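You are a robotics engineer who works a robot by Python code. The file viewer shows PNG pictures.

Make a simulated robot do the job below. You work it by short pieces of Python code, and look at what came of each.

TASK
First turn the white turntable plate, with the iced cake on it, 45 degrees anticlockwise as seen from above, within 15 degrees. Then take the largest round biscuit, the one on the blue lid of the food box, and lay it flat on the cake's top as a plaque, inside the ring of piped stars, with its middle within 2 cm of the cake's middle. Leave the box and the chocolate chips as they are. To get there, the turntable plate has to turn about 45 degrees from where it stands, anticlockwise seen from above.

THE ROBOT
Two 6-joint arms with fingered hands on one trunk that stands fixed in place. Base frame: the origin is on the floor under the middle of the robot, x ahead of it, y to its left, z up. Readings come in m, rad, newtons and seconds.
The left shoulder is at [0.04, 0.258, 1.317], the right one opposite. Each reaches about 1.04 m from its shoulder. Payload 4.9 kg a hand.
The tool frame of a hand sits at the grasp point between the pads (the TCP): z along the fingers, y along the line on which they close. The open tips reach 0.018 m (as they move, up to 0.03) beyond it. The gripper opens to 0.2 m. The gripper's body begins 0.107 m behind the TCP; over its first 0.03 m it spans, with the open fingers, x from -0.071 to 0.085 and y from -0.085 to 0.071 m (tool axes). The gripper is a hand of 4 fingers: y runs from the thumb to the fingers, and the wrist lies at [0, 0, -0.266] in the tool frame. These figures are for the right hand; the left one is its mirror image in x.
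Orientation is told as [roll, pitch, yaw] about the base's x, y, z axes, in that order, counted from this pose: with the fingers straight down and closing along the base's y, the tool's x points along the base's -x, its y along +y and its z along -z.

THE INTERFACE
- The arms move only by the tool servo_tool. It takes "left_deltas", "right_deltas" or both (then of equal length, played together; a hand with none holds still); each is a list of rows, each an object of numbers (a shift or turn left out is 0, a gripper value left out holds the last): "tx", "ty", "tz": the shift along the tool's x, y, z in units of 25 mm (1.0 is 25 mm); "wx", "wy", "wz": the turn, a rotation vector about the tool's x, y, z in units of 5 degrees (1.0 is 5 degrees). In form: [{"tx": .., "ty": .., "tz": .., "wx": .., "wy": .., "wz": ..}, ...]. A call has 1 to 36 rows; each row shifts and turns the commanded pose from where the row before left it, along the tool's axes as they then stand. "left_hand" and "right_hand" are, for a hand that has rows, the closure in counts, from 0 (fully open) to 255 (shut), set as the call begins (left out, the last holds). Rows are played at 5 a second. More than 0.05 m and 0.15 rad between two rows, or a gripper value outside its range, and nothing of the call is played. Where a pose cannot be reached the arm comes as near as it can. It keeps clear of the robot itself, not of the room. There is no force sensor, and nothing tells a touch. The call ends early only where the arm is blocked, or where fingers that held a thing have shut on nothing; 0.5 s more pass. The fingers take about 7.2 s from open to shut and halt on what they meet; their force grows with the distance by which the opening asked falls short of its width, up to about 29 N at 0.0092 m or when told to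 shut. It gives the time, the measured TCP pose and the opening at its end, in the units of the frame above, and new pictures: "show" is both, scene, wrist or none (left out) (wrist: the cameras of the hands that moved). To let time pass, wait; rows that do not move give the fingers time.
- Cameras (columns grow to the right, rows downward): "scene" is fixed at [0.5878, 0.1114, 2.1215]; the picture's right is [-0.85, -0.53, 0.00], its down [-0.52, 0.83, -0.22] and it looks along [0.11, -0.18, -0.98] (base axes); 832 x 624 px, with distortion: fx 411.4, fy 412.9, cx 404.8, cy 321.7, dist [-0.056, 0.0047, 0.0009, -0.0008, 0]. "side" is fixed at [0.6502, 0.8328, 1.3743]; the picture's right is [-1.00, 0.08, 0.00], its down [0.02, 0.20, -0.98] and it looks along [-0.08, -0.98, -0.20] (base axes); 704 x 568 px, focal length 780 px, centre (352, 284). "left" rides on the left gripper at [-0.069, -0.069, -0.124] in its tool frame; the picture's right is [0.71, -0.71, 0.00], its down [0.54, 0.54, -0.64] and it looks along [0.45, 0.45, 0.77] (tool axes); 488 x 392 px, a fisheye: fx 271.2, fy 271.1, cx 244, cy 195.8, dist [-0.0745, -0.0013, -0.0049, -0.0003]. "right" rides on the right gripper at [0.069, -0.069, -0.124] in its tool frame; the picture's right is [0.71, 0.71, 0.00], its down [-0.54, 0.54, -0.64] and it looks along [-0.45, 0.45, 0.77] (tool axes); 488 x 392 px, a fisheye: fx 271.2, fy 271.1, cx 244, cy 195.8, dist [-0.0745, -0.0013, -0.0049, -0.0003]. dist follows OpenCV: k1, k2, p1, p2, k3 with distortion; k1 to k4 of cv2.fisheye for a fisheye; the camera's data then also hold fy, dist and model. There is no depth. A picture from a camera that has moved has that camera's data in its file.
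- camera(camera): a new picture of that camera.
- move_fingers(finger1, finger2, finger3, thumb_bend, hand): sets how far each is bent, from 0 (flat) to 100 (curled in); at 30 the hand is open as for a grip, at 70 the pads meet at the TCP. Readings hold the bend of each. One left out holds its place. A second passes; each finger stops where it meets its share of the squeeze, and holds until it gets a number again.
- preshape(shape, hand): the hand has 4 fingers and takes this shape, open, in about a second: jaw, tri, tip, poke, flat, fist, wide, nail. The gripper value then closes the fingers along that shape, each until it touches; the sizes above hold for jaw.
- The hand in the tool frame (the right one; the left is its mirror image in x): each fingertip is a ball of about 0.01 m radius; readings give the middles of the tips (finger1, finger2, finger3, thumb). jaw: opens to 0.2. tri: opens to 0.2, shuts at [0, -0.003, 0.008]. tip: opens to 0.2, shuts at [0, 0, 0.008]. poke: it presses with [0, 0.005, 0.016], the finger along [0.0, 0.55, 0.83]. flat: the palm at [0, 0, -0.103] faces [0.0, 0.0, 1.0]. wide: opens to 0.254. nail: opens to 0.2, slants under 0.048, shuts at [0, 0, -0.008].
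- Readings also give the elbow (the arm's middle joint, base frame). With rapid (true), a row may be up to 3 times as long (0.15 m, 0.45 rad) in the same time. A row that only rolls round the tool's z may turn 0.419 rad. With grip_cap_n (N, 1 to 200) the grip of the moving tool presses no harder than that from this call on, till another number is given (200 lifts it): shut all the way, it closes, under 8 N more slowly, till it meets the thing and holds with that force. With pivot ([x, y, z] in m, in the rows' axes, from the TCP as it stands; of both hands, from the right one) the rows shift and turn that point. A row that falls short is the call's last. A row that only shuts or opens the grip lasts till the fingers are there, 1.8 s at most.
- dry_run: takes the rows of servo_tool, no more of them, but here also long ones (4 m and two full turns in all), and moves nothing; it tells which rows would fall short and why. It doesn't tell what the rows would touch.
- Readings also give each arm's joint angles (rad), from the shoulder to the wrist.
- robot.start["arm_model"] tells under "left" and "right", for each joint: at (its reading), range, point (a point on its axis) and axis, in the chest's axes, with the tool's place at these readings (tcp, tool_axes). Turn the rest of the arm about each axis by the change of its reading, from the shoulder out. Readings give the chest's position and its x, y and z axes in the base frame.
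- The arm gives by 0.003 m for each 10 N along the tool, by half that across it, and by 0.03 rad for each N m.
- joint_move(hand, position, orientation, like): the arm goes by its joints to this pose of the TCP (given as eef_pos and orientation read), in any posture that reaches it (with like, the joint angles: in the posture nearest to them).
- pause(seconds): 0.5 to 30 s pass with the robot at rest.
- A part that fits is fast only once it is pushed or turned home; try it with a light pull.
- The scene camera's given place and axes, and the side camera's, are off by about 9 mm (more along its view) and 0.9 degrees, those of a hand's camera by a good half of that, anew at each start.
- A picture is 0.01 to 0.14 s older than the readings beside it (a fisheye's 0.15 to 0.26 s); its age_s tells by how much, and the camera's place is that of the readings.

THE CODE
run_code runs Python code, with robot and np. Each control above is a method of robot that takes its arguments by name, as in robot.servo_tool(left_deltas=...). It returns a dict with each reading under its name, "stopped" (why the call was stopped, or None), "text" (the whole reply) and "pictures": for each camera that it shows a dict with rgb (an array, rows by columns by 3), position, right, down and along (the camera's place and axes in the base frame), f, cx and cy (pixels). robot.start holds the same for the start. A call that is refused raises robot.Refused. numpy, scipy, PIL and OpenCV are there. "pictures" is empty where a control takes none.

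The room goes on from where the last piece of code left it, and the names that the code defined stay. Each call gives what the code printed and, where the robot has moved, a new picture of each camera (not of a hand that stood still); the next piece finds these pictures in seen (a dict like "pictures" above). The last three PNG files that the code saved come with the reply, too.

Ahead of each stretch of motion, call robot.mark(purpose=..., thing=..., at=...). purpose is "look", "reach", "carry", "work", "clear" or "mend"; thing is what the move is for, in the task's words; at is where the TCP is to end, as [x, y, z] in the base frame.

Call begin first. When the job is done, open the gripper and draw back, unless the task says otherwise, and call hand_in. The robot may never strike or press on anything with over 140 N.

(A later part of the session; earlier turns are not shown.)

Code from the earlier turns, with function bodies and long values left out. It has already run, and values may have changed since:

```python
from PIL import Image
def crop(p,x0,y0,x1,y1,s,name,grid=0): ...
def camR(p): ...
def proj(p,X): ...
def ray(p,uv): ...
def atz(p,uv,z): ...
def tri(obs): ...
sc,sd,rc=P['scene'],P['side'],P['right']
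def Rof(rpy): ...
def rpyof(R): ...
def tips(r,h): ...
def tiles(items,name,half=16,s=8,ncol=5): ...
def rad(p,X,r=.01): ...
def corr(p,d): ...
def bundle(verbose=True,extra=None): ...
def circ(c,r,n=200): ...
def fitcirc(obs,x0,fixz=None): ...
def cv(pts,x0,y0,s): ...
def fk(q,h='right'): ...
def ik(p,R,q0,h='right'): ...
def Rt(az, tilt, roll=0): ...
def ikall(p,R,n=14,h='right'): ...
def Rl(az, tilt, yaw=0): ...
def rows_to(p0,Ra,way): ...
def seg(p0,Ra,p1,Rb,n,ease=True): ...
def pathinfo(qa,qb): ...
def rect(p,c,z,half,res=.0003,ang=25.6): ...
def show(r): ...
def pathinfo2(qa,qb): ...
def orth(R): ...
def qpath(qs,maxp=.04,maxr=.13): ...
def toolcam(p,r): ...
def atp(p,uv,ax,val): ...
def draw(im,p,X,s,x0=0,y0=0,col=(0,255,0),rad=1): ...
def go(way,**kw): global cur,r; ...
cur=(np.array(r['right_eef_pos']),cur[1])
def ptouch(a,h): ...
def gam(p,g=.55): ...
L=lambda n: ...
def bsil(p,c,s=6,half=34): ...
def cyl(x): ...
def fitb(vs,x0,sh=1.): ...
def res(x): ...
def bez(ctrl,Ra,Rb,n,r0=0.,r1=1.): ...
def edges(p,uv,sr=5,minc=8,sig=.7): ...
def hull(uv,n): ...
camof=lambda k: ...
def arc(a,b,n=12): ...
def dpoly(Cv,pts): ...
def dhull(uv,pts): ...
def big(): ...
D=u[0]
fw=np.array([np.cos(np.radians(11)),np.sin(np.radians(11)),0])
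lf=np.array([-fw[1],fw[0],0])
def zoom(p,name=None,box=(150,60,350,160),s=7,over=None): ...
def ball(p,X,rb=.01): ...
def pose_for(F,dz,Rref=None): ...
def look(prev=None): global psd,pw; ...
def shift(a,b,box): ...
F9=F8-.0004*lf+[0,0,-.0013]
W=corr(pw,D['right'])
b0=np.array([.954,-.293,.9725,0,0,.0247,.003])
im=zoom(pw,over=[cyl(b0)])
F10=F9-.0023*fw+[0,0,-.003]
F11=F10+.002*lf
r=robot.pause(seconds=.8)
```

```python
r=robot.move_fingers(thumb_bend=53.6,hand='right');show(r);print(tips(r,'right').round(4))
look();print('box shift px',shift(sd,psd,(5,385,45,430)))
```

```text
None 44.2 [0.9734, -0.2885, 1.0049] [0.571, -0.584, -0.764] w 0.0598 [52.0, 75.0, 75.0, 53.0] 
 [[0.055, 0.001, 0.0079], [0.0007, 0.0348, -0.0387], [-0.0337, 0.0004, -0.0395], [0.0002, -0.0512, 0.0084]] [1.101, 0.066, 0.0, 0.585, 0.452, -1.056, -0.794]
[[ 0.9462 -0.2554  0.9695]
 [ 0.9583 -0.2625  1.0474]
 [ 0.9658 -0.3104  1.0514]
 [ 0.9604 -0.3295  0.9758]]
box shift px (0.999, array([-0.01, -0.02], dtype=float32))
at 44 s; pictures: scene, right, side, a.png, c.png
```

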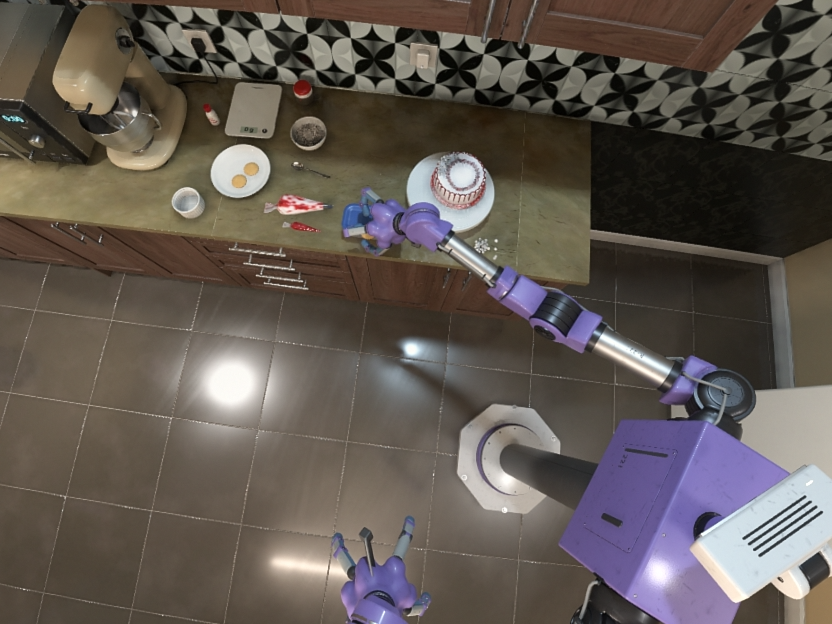

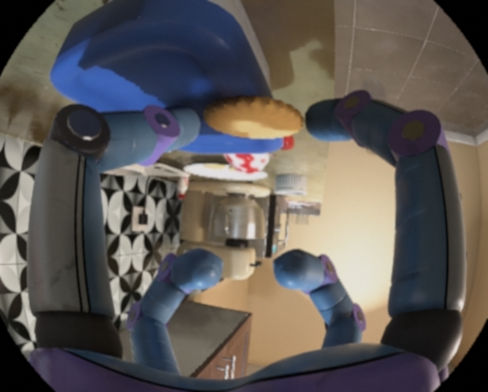

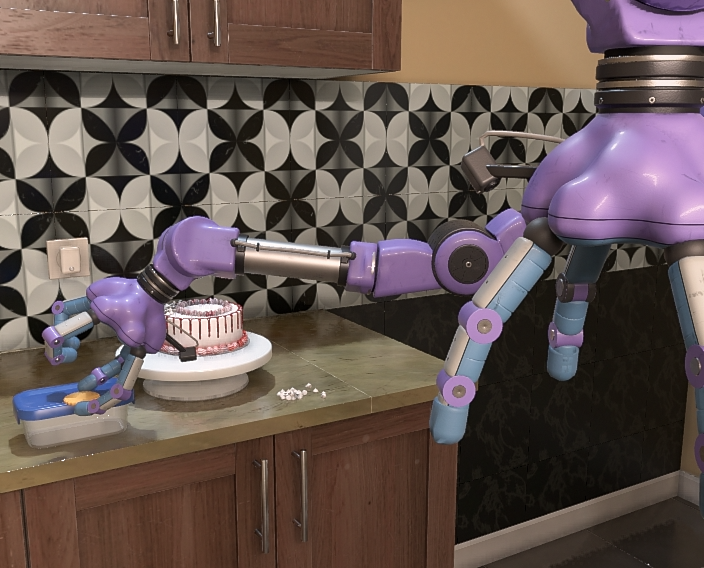

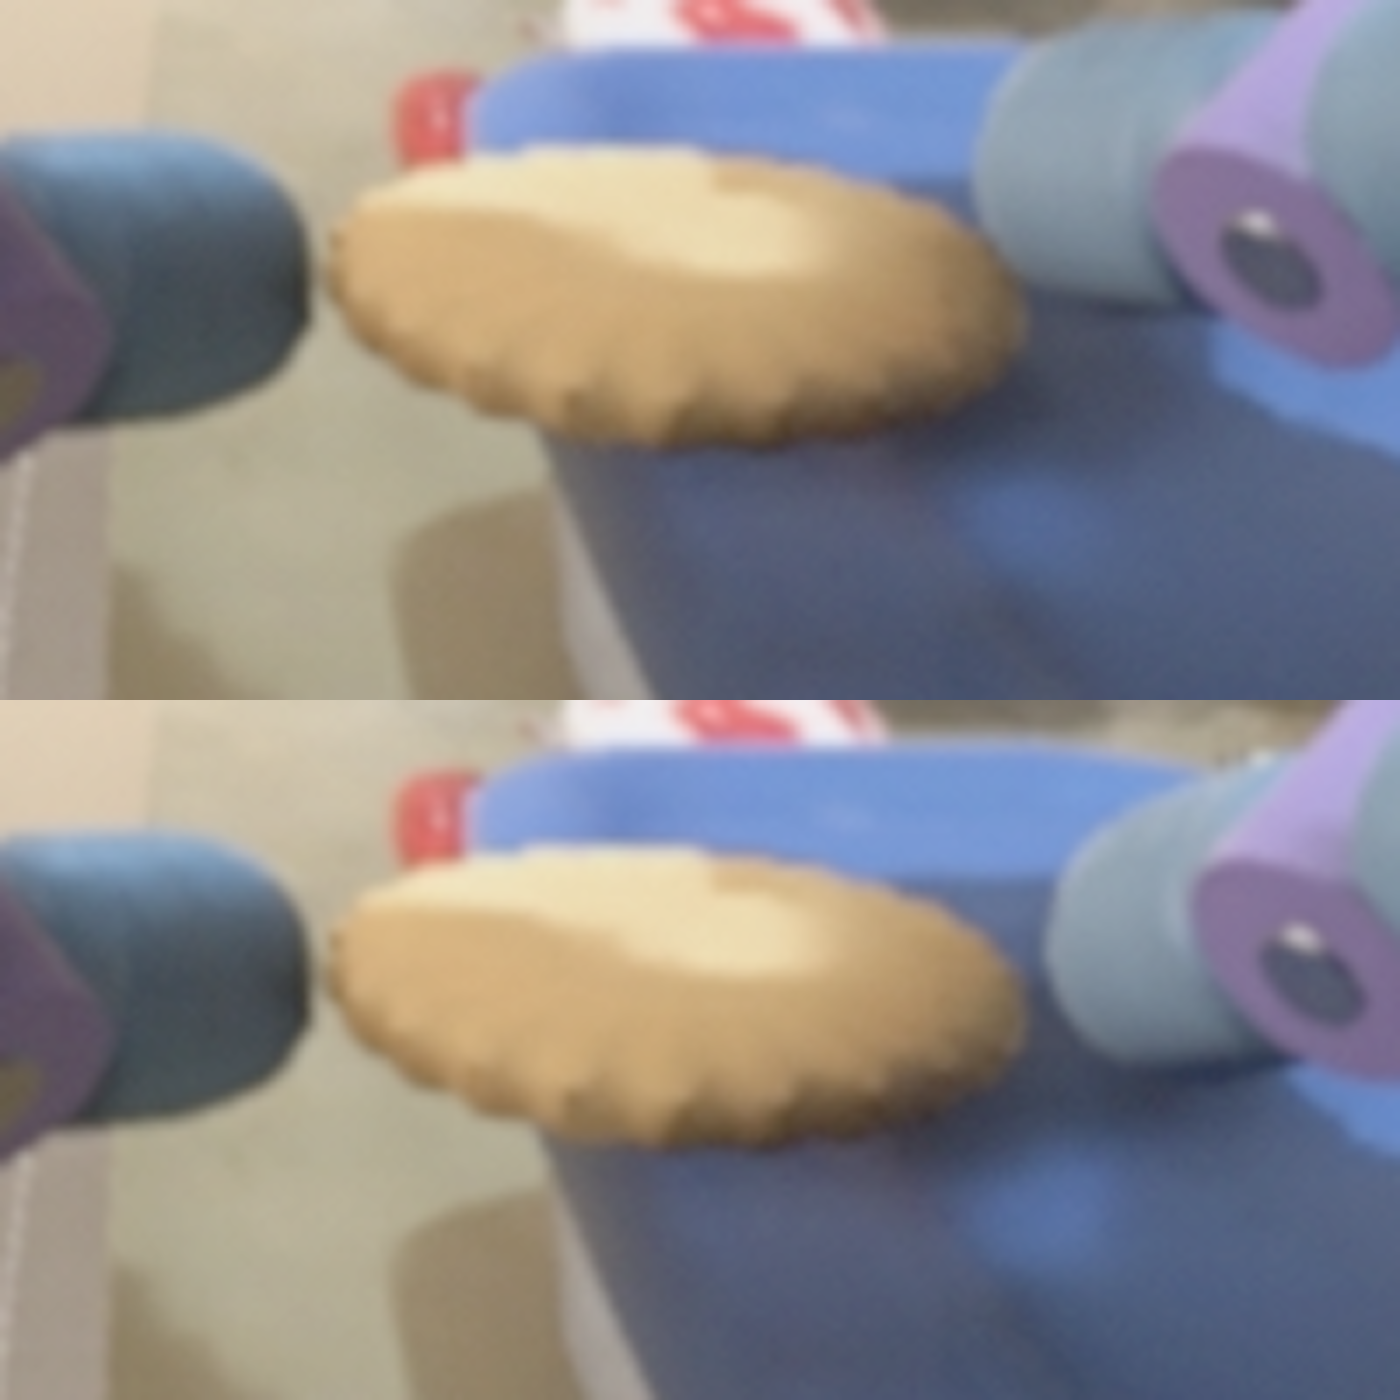

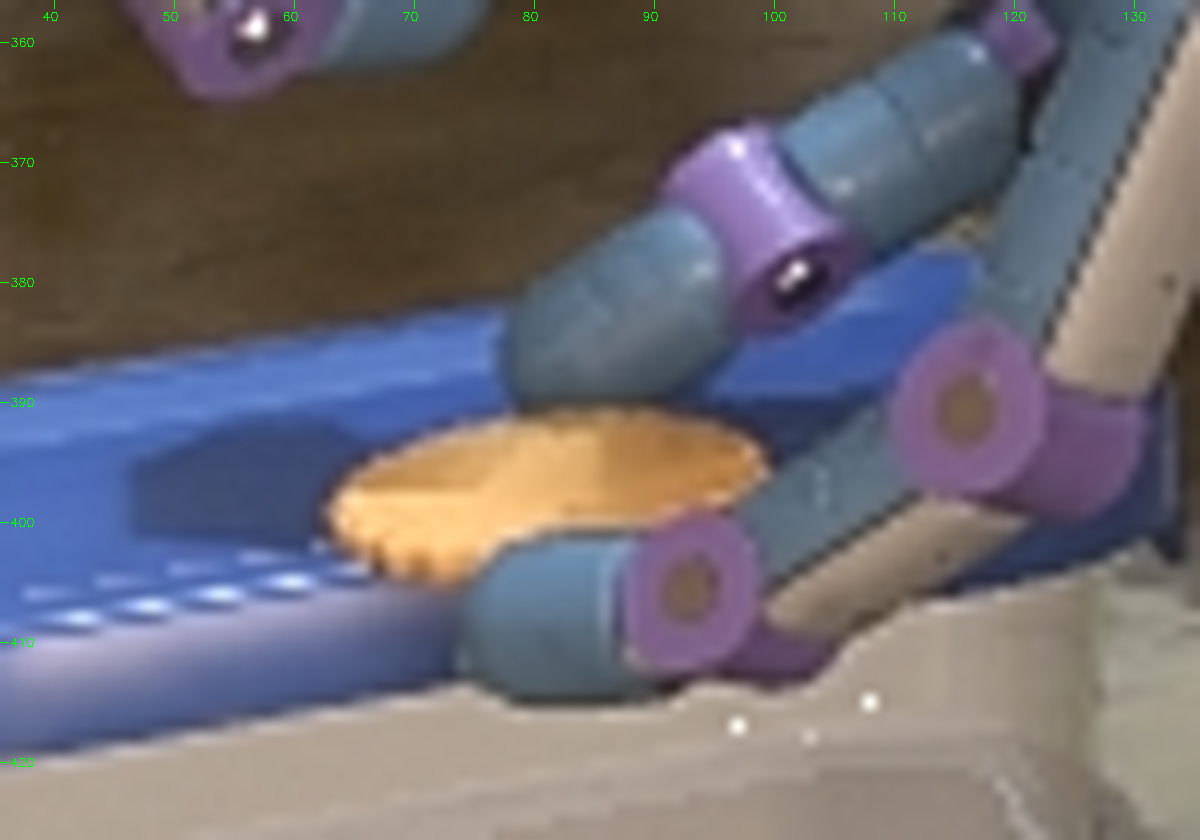

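```python
F11=F10+.003*lf+[0,0,-.0028]
go(seg(*cur,*pose_for(F11,.0098),4),grip_cap_n=2);show(r);print(np.array(r['right_eef_pos'])-cur[0])
look()
r=robot.move_fingers(finger1=54.6,hand='right');show(r);print(tips(r,'right').round(4))
look();print('box shift px',shift(sd,psd,(5,385,45,430)))
```

```text
None 45.3 [0.9718, -0.2856, 1.0052] [0.545, -0.621, -0.751] w 0.0607 [52.0, 75.0, 75.0, 53.0] 
 [[0.055, 0.001, 0.0079], [0.0007, 0.0348, -0.0387], [-0.0337, 0.0004, -0.0395], [0.0001, -0.0516, 0.0081]] [1.08, 0.052, 0.0, 0.618, 0.401, -1.056, -0.785]
[ 0.00058355 -0.00166035  0.00276171]
None 46.6 [0.9719, -0.2854, 1.0051] [0.544, -0.621, -0.75] w 0.059 [53.0, 75.0, 75.0, 53.0] 
 [[0.0518, 0.0007, 0.0074], [0.0007, 0.0348, -0.0387], [-0.0337, 0.0004, -0.0395], [0.0001, -0.0516, 0.0081]] [1.082, 0.052, 0.0, 0.616, 0.4, -1.056, -0.785]
[[ 0.9466 -0.2558  0.9701]
 [ 0.9564 -0.2576  1.0463]
 [ 0.9638 -0.3053  1.0524]
 [ 0.9589 -0.3279  0.9777]]
box shift px (0.996, array([-0.06,  0.04], dtype=float32))
at 47 s; pictures: scene, right, side, a.png, c.png
```

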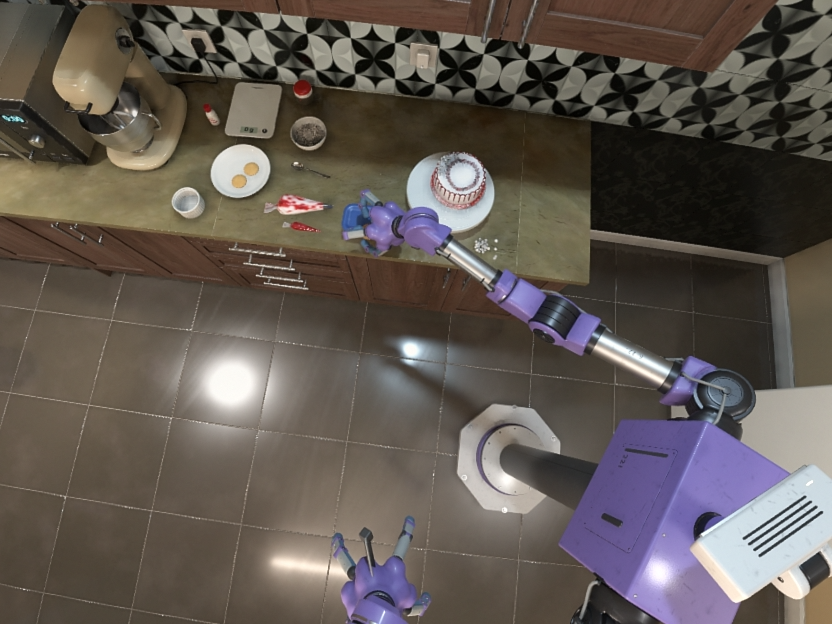

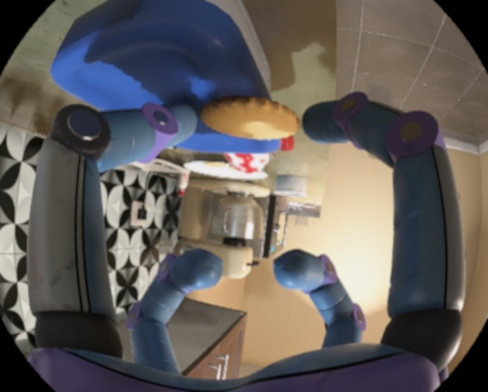

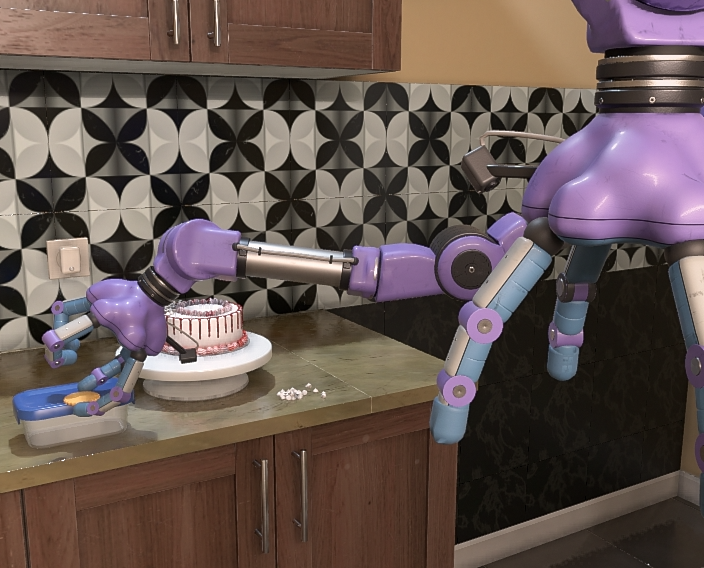

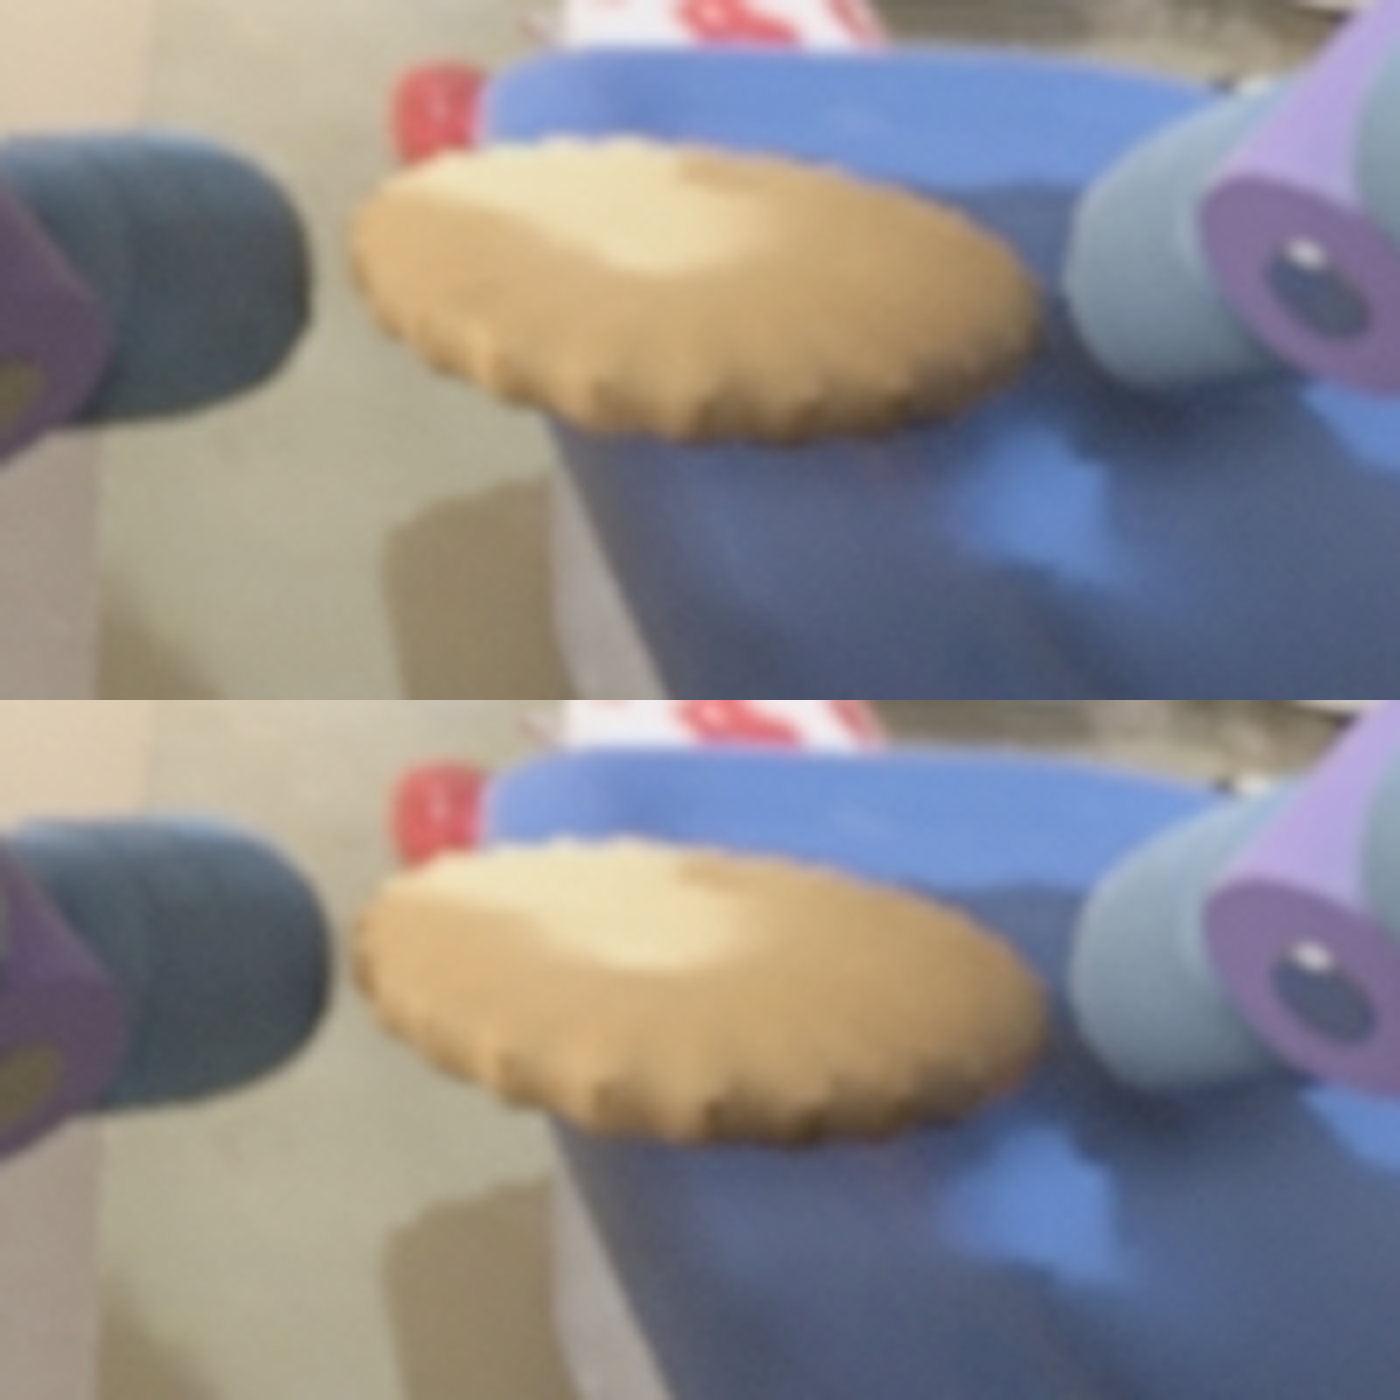

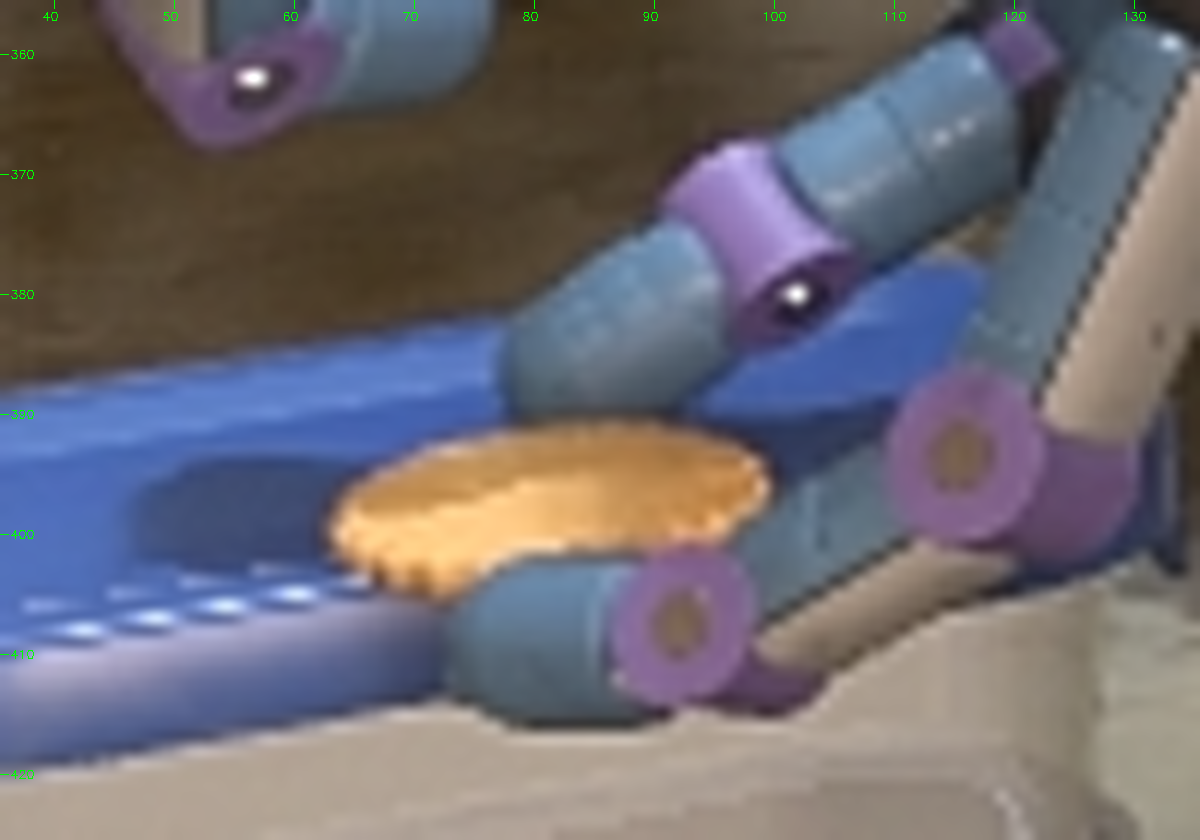

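```python
F12=F11+[0,0,.0026];F13=F12+.001*lf
go([pose_for(F12,.0098),pose_for(F12,.0098),pose_for(F13,.0098),pose_for(F13,.0098)]);show(r);print(np.array(r['right_eef_pos'])-cur[0]);print(tips(r,'right').round(4))
look();print('box shift px',shift(sd,psd,(5,385,45,430)))
```

```text
None 47.5 [0.9712, -0.2828, 1.0042] [0.549, -0.615, -0.754] w 0.0577 [54.0, 75.0, 75.0, 53.0] 
 [[0.0492, 0.0003, 0.0079], [0.0007, 0.0348, -0.0387], [-0.0337, 0.0004, -0.0395], [-0.0003, -0.0529, 0.0083]] [1.072, 0.052, 0.0, 0.635, 0.407, -1.068, -0.777]
[ 0.00017436  0.00015802 -0.00083829]
[[ 0.9477 -0.2547  0.9704]
 [ 0.9558 -0.2553  1.0456]
 [ 0.9631 -0.303   1.0513]
 [ 0.958  -0.3264  0.976 ]]
box shift px (0.998, array([-0.04,  0.03], dtype=float32))
at 48 s; pictures: scene, side, a.png, c.png
```

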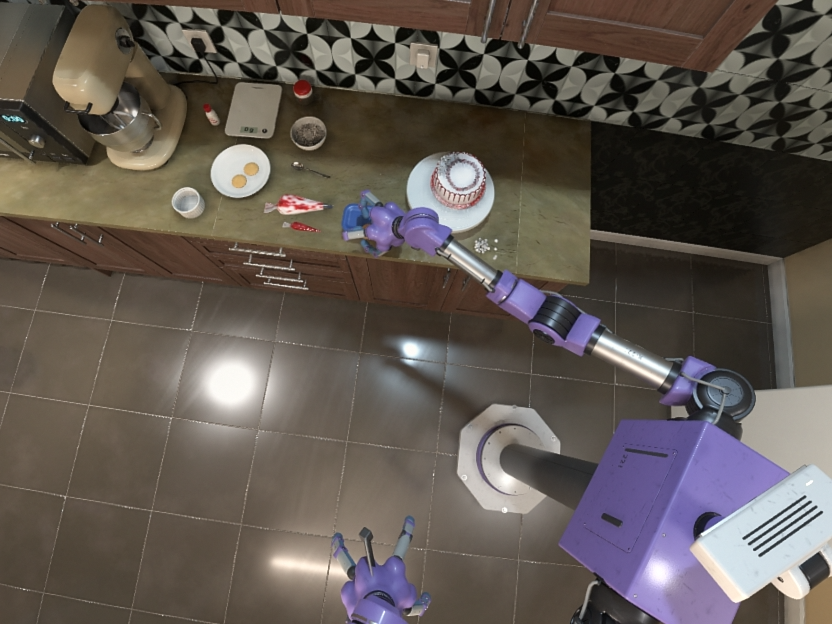

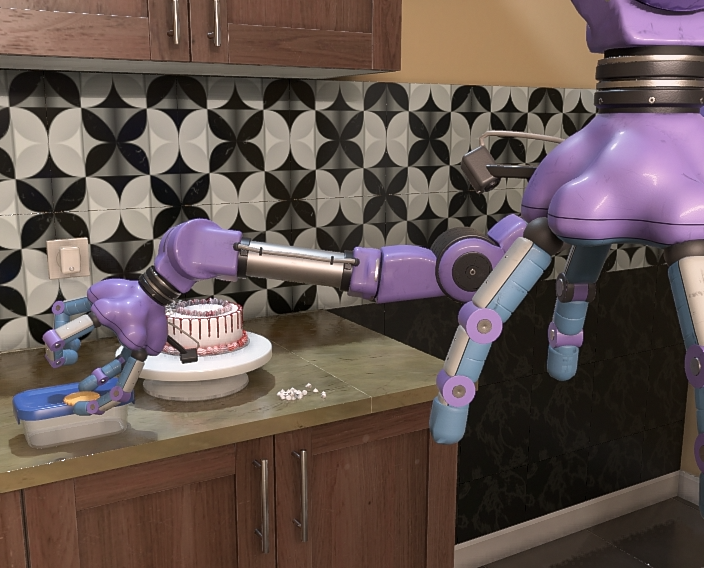

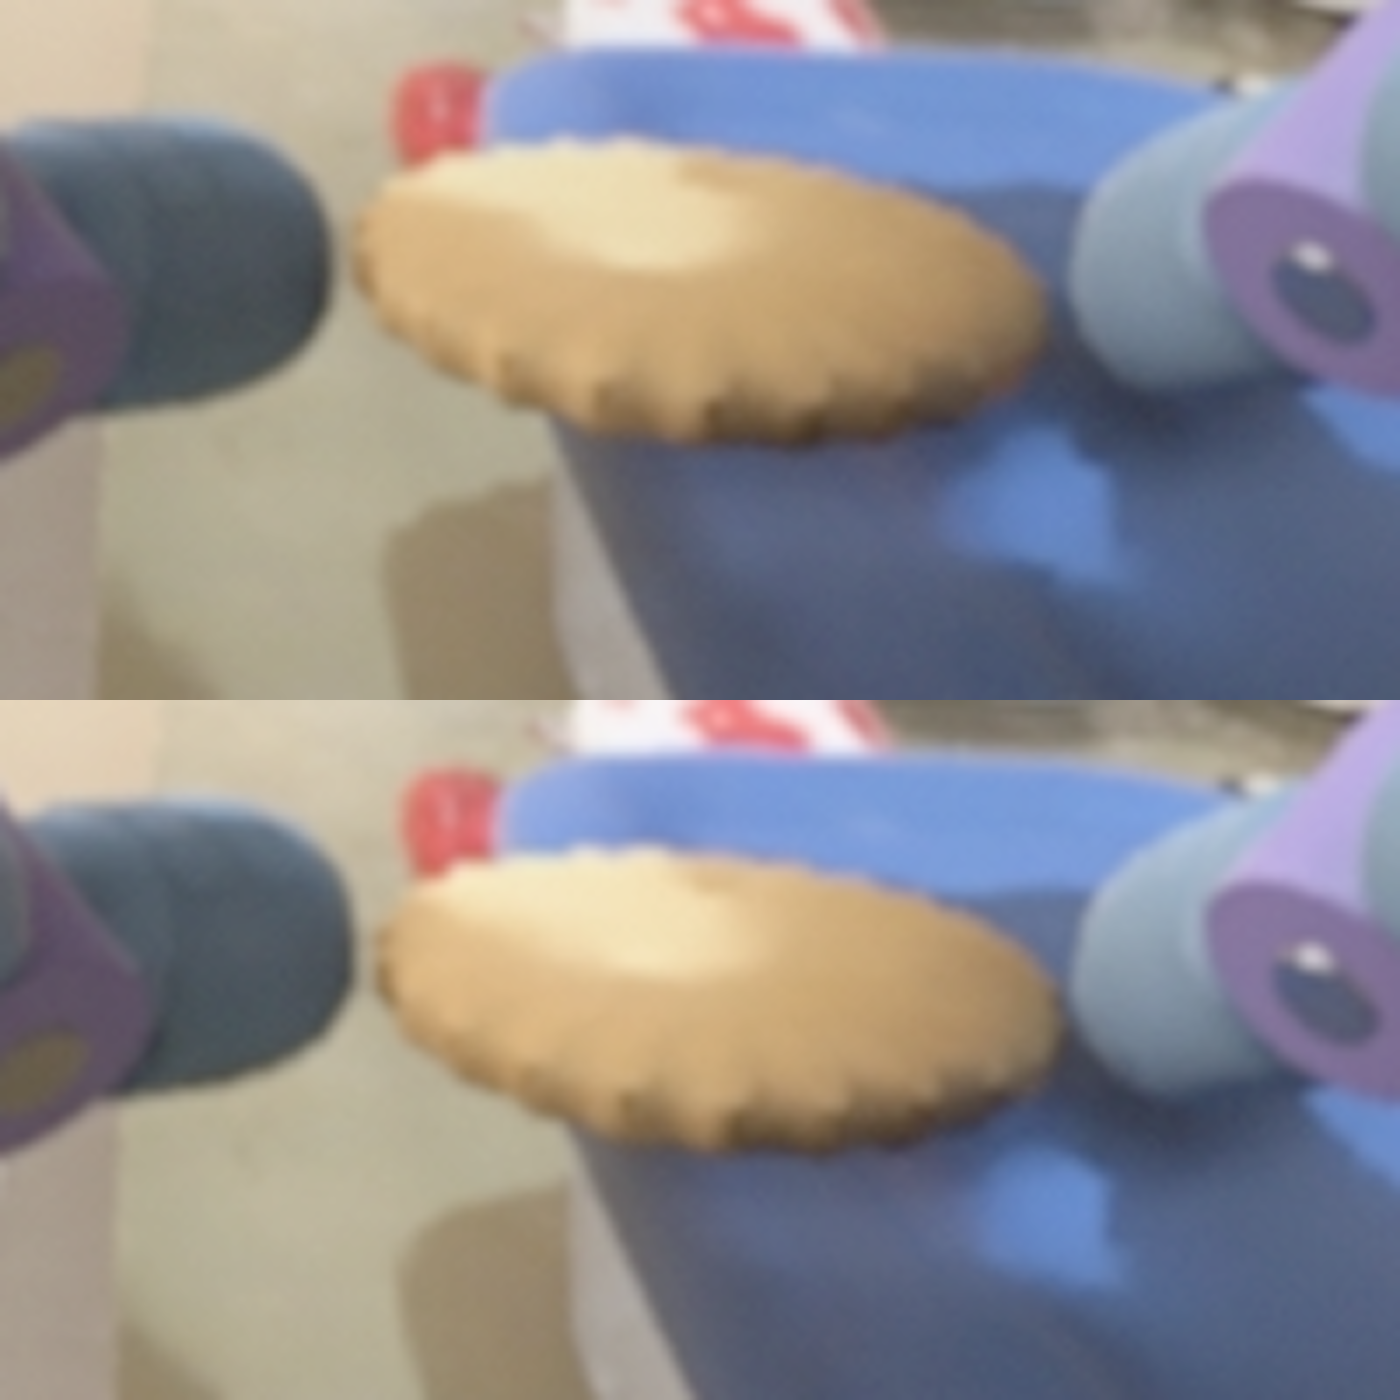

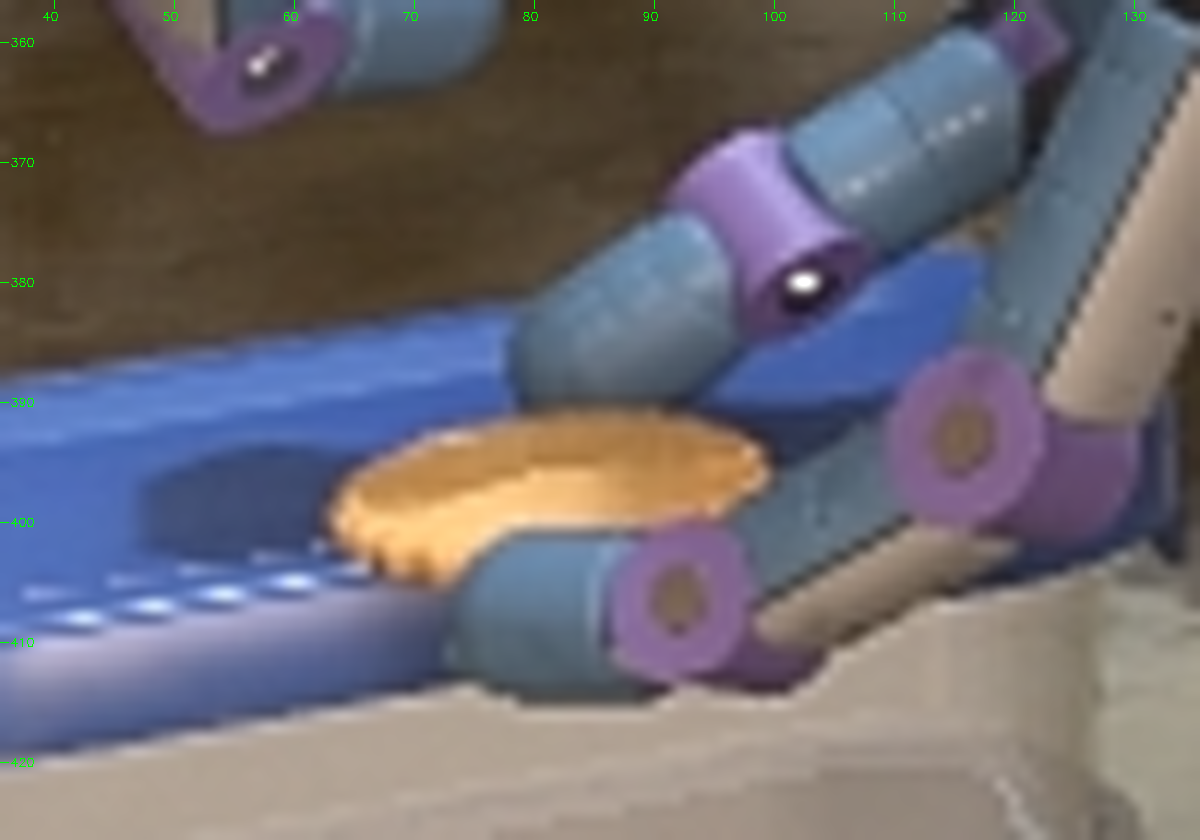

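```python
F14=F13+.0015*lf+[0,0,-.0025]
go(seg(*cur,*pose_for(F14,.0122),3));print(np.array(r['right_eef_pos'])-cur[0])
r=robot.move_fingers(finger1=57.0,hand='right');show(r)
look()
r=robot.pause(seconds=1.0);show(r);print(tips(r,'right').round(4))
look();print('box shift px',shift(sd,psd,(5,385,45,430)))
```

```text
[-0.00078886 -0.000929    0.00062518]
None 49.3 [0.9698, -0.2812, 1.0042] [0.518, -0.643, -0.744] w 0.0566 [55.0, 75.0, 75.0, 53.0] 
 [[0.0482, 0.0003, 0.0083], [0.0007, 0.0348, -0.0387], [-0.0337, 0.0004, -0.0395], [-0.0003, -0.0529, 0.0083]] [1.065, 0.037, 0.0, 0.648, 0.349, -1.066, -0.759]
None 50.3 [0.9698, -0.2812, 1.0042] [0.518, -0.643, -0.744] w 0.055 [55.0, 75.0, 75.0, 53.0] 
 [[0.0458, 0.0001, 0.0078], [0.0007, 0.0348, -0.0387], [-0.0337, 0.0004, -0.0395], [-0.0003, -0.0529, 0.0083]] [1.065, 0.037, 0.0, 0.648, 0.349, -1.066, -0.759]
[[ 0.9485 -0.2562  0.9714]
 [ 0.9545 -0.252   1.0445]
 [ 0.9614 -0.2996  1.052 ]
 [ 0.9564 -0.3257  0.9776]]
box shift px (0.998, array([-0.04,  0.04], dtype=float32))
at 50 s; pictures: scene, side, a.png, c.png
```

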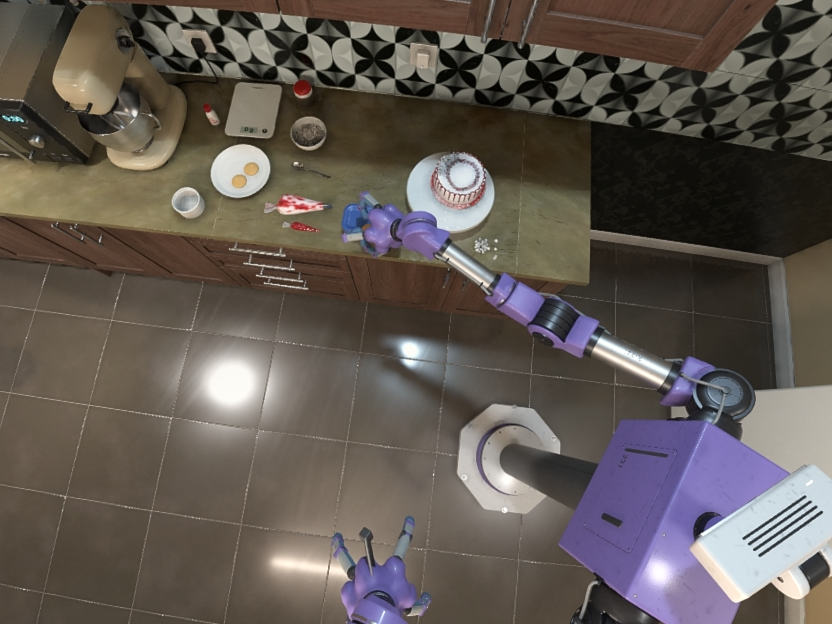

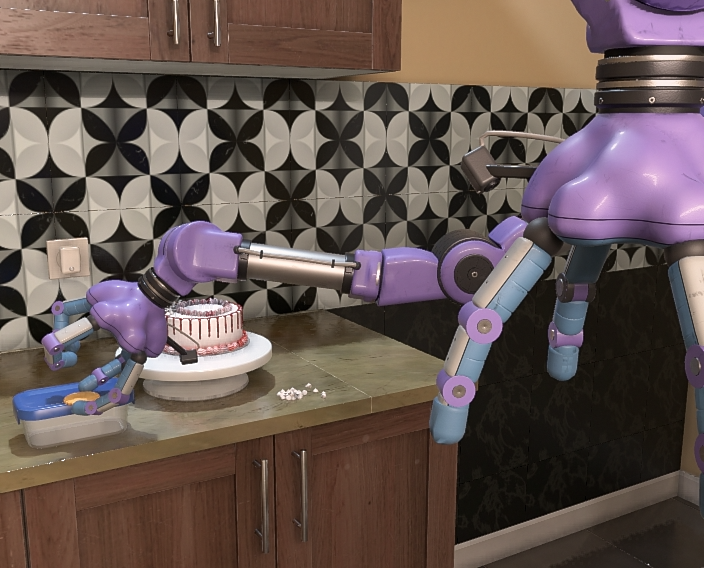

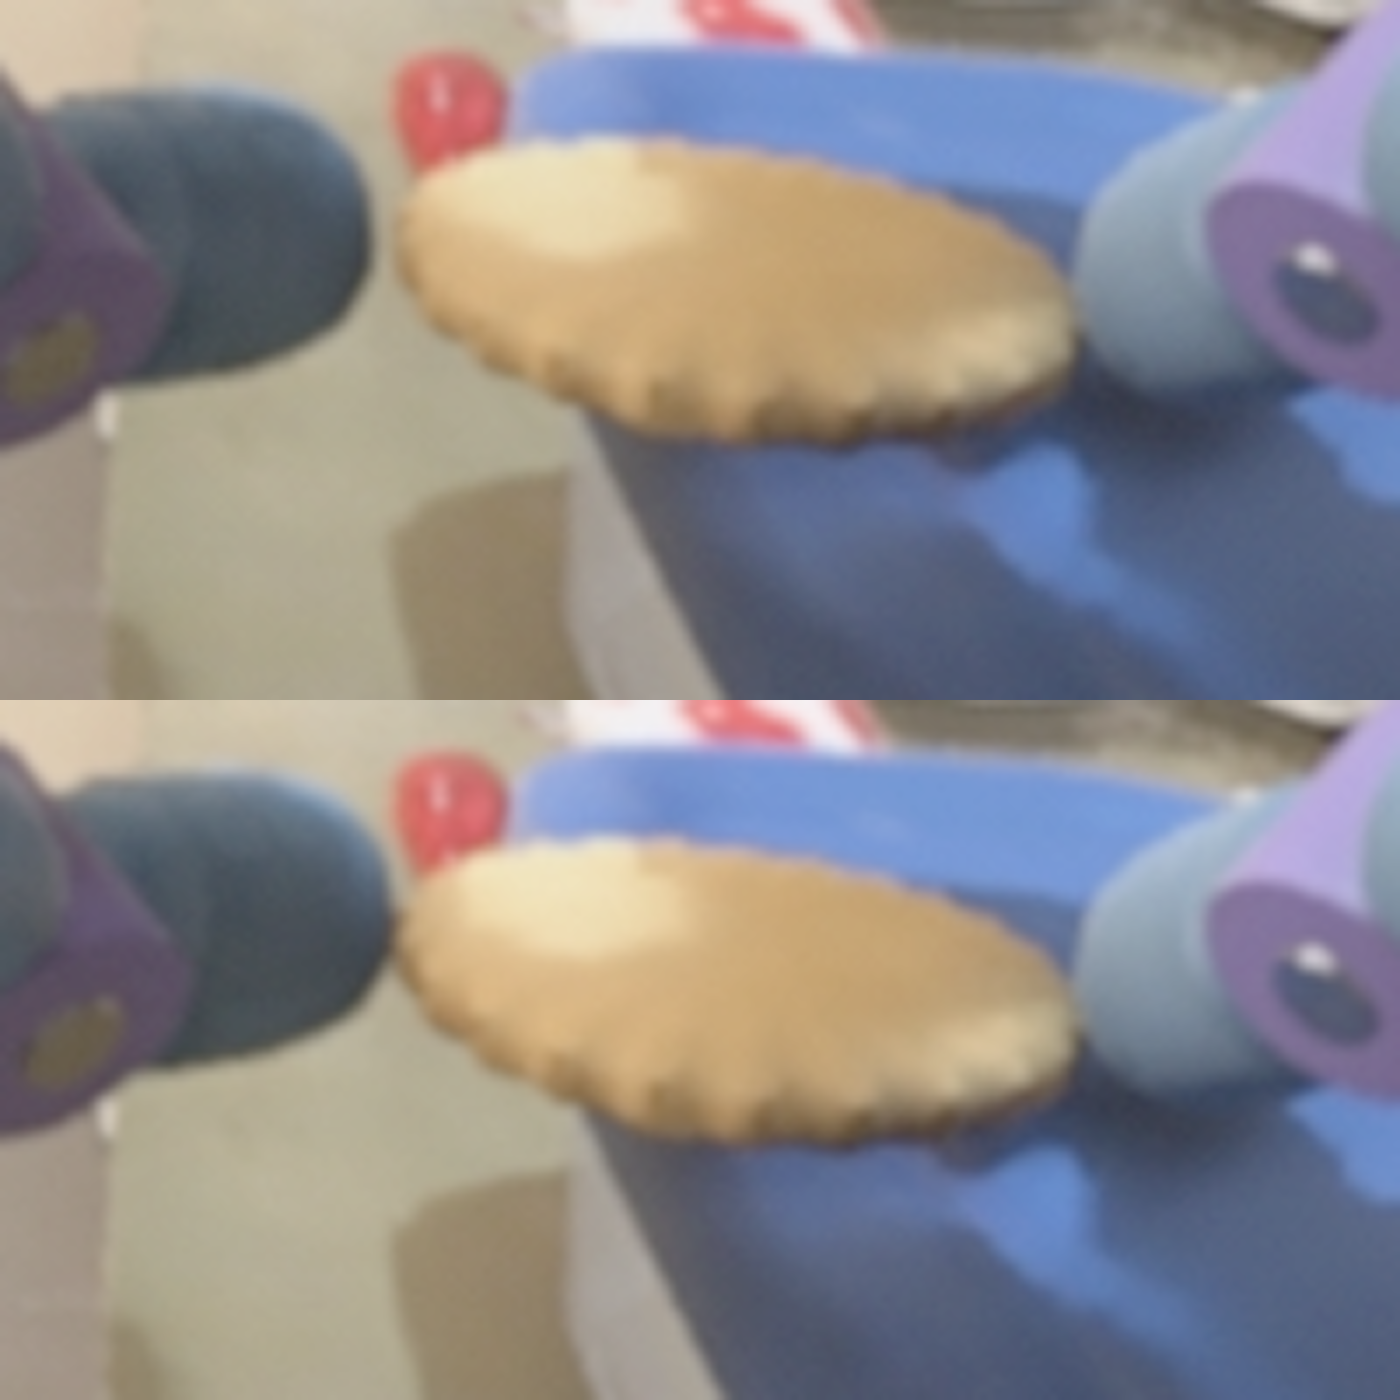

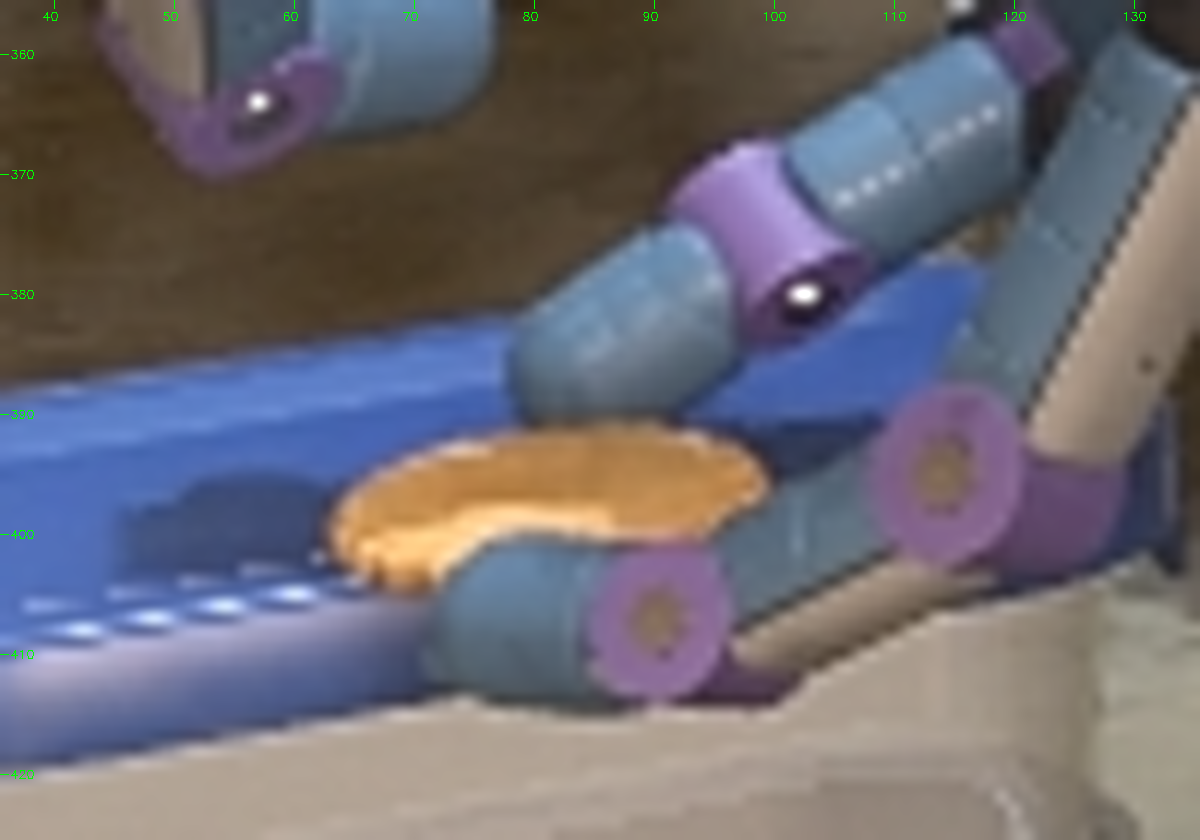

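```python
r=robot.pause(seconds=1.0);show(r);print(tips(r,'right').round(4))
look()
```

```text
None 51.3 [0.9698, -0.2812, 1.0042] [0.518, -0.643, -0.744] w 0.0542 [56.0, 75.0, 75.0, 53.0] 
 [[0.0446, 0.0001, 0.0078], [0.0007, 0.0348, -0.0387], [-0.0337, 0.0004, -0.0395], [-0.0003, -0.0529, 0.0083]] [1.065, 0.037, 0.0, 0.648, 0.349, -1.066, -0.759]
[[ 0.9492 -0.2569  0.9721]
 [ 0.9545 -0.252   1.0445]
 [ 0.9614 -0.2996  1.052 ]
 [ 0.9564 -0.3257  0.9776]]
at 51 s; pictures: scene, side, a.png, c.png
```

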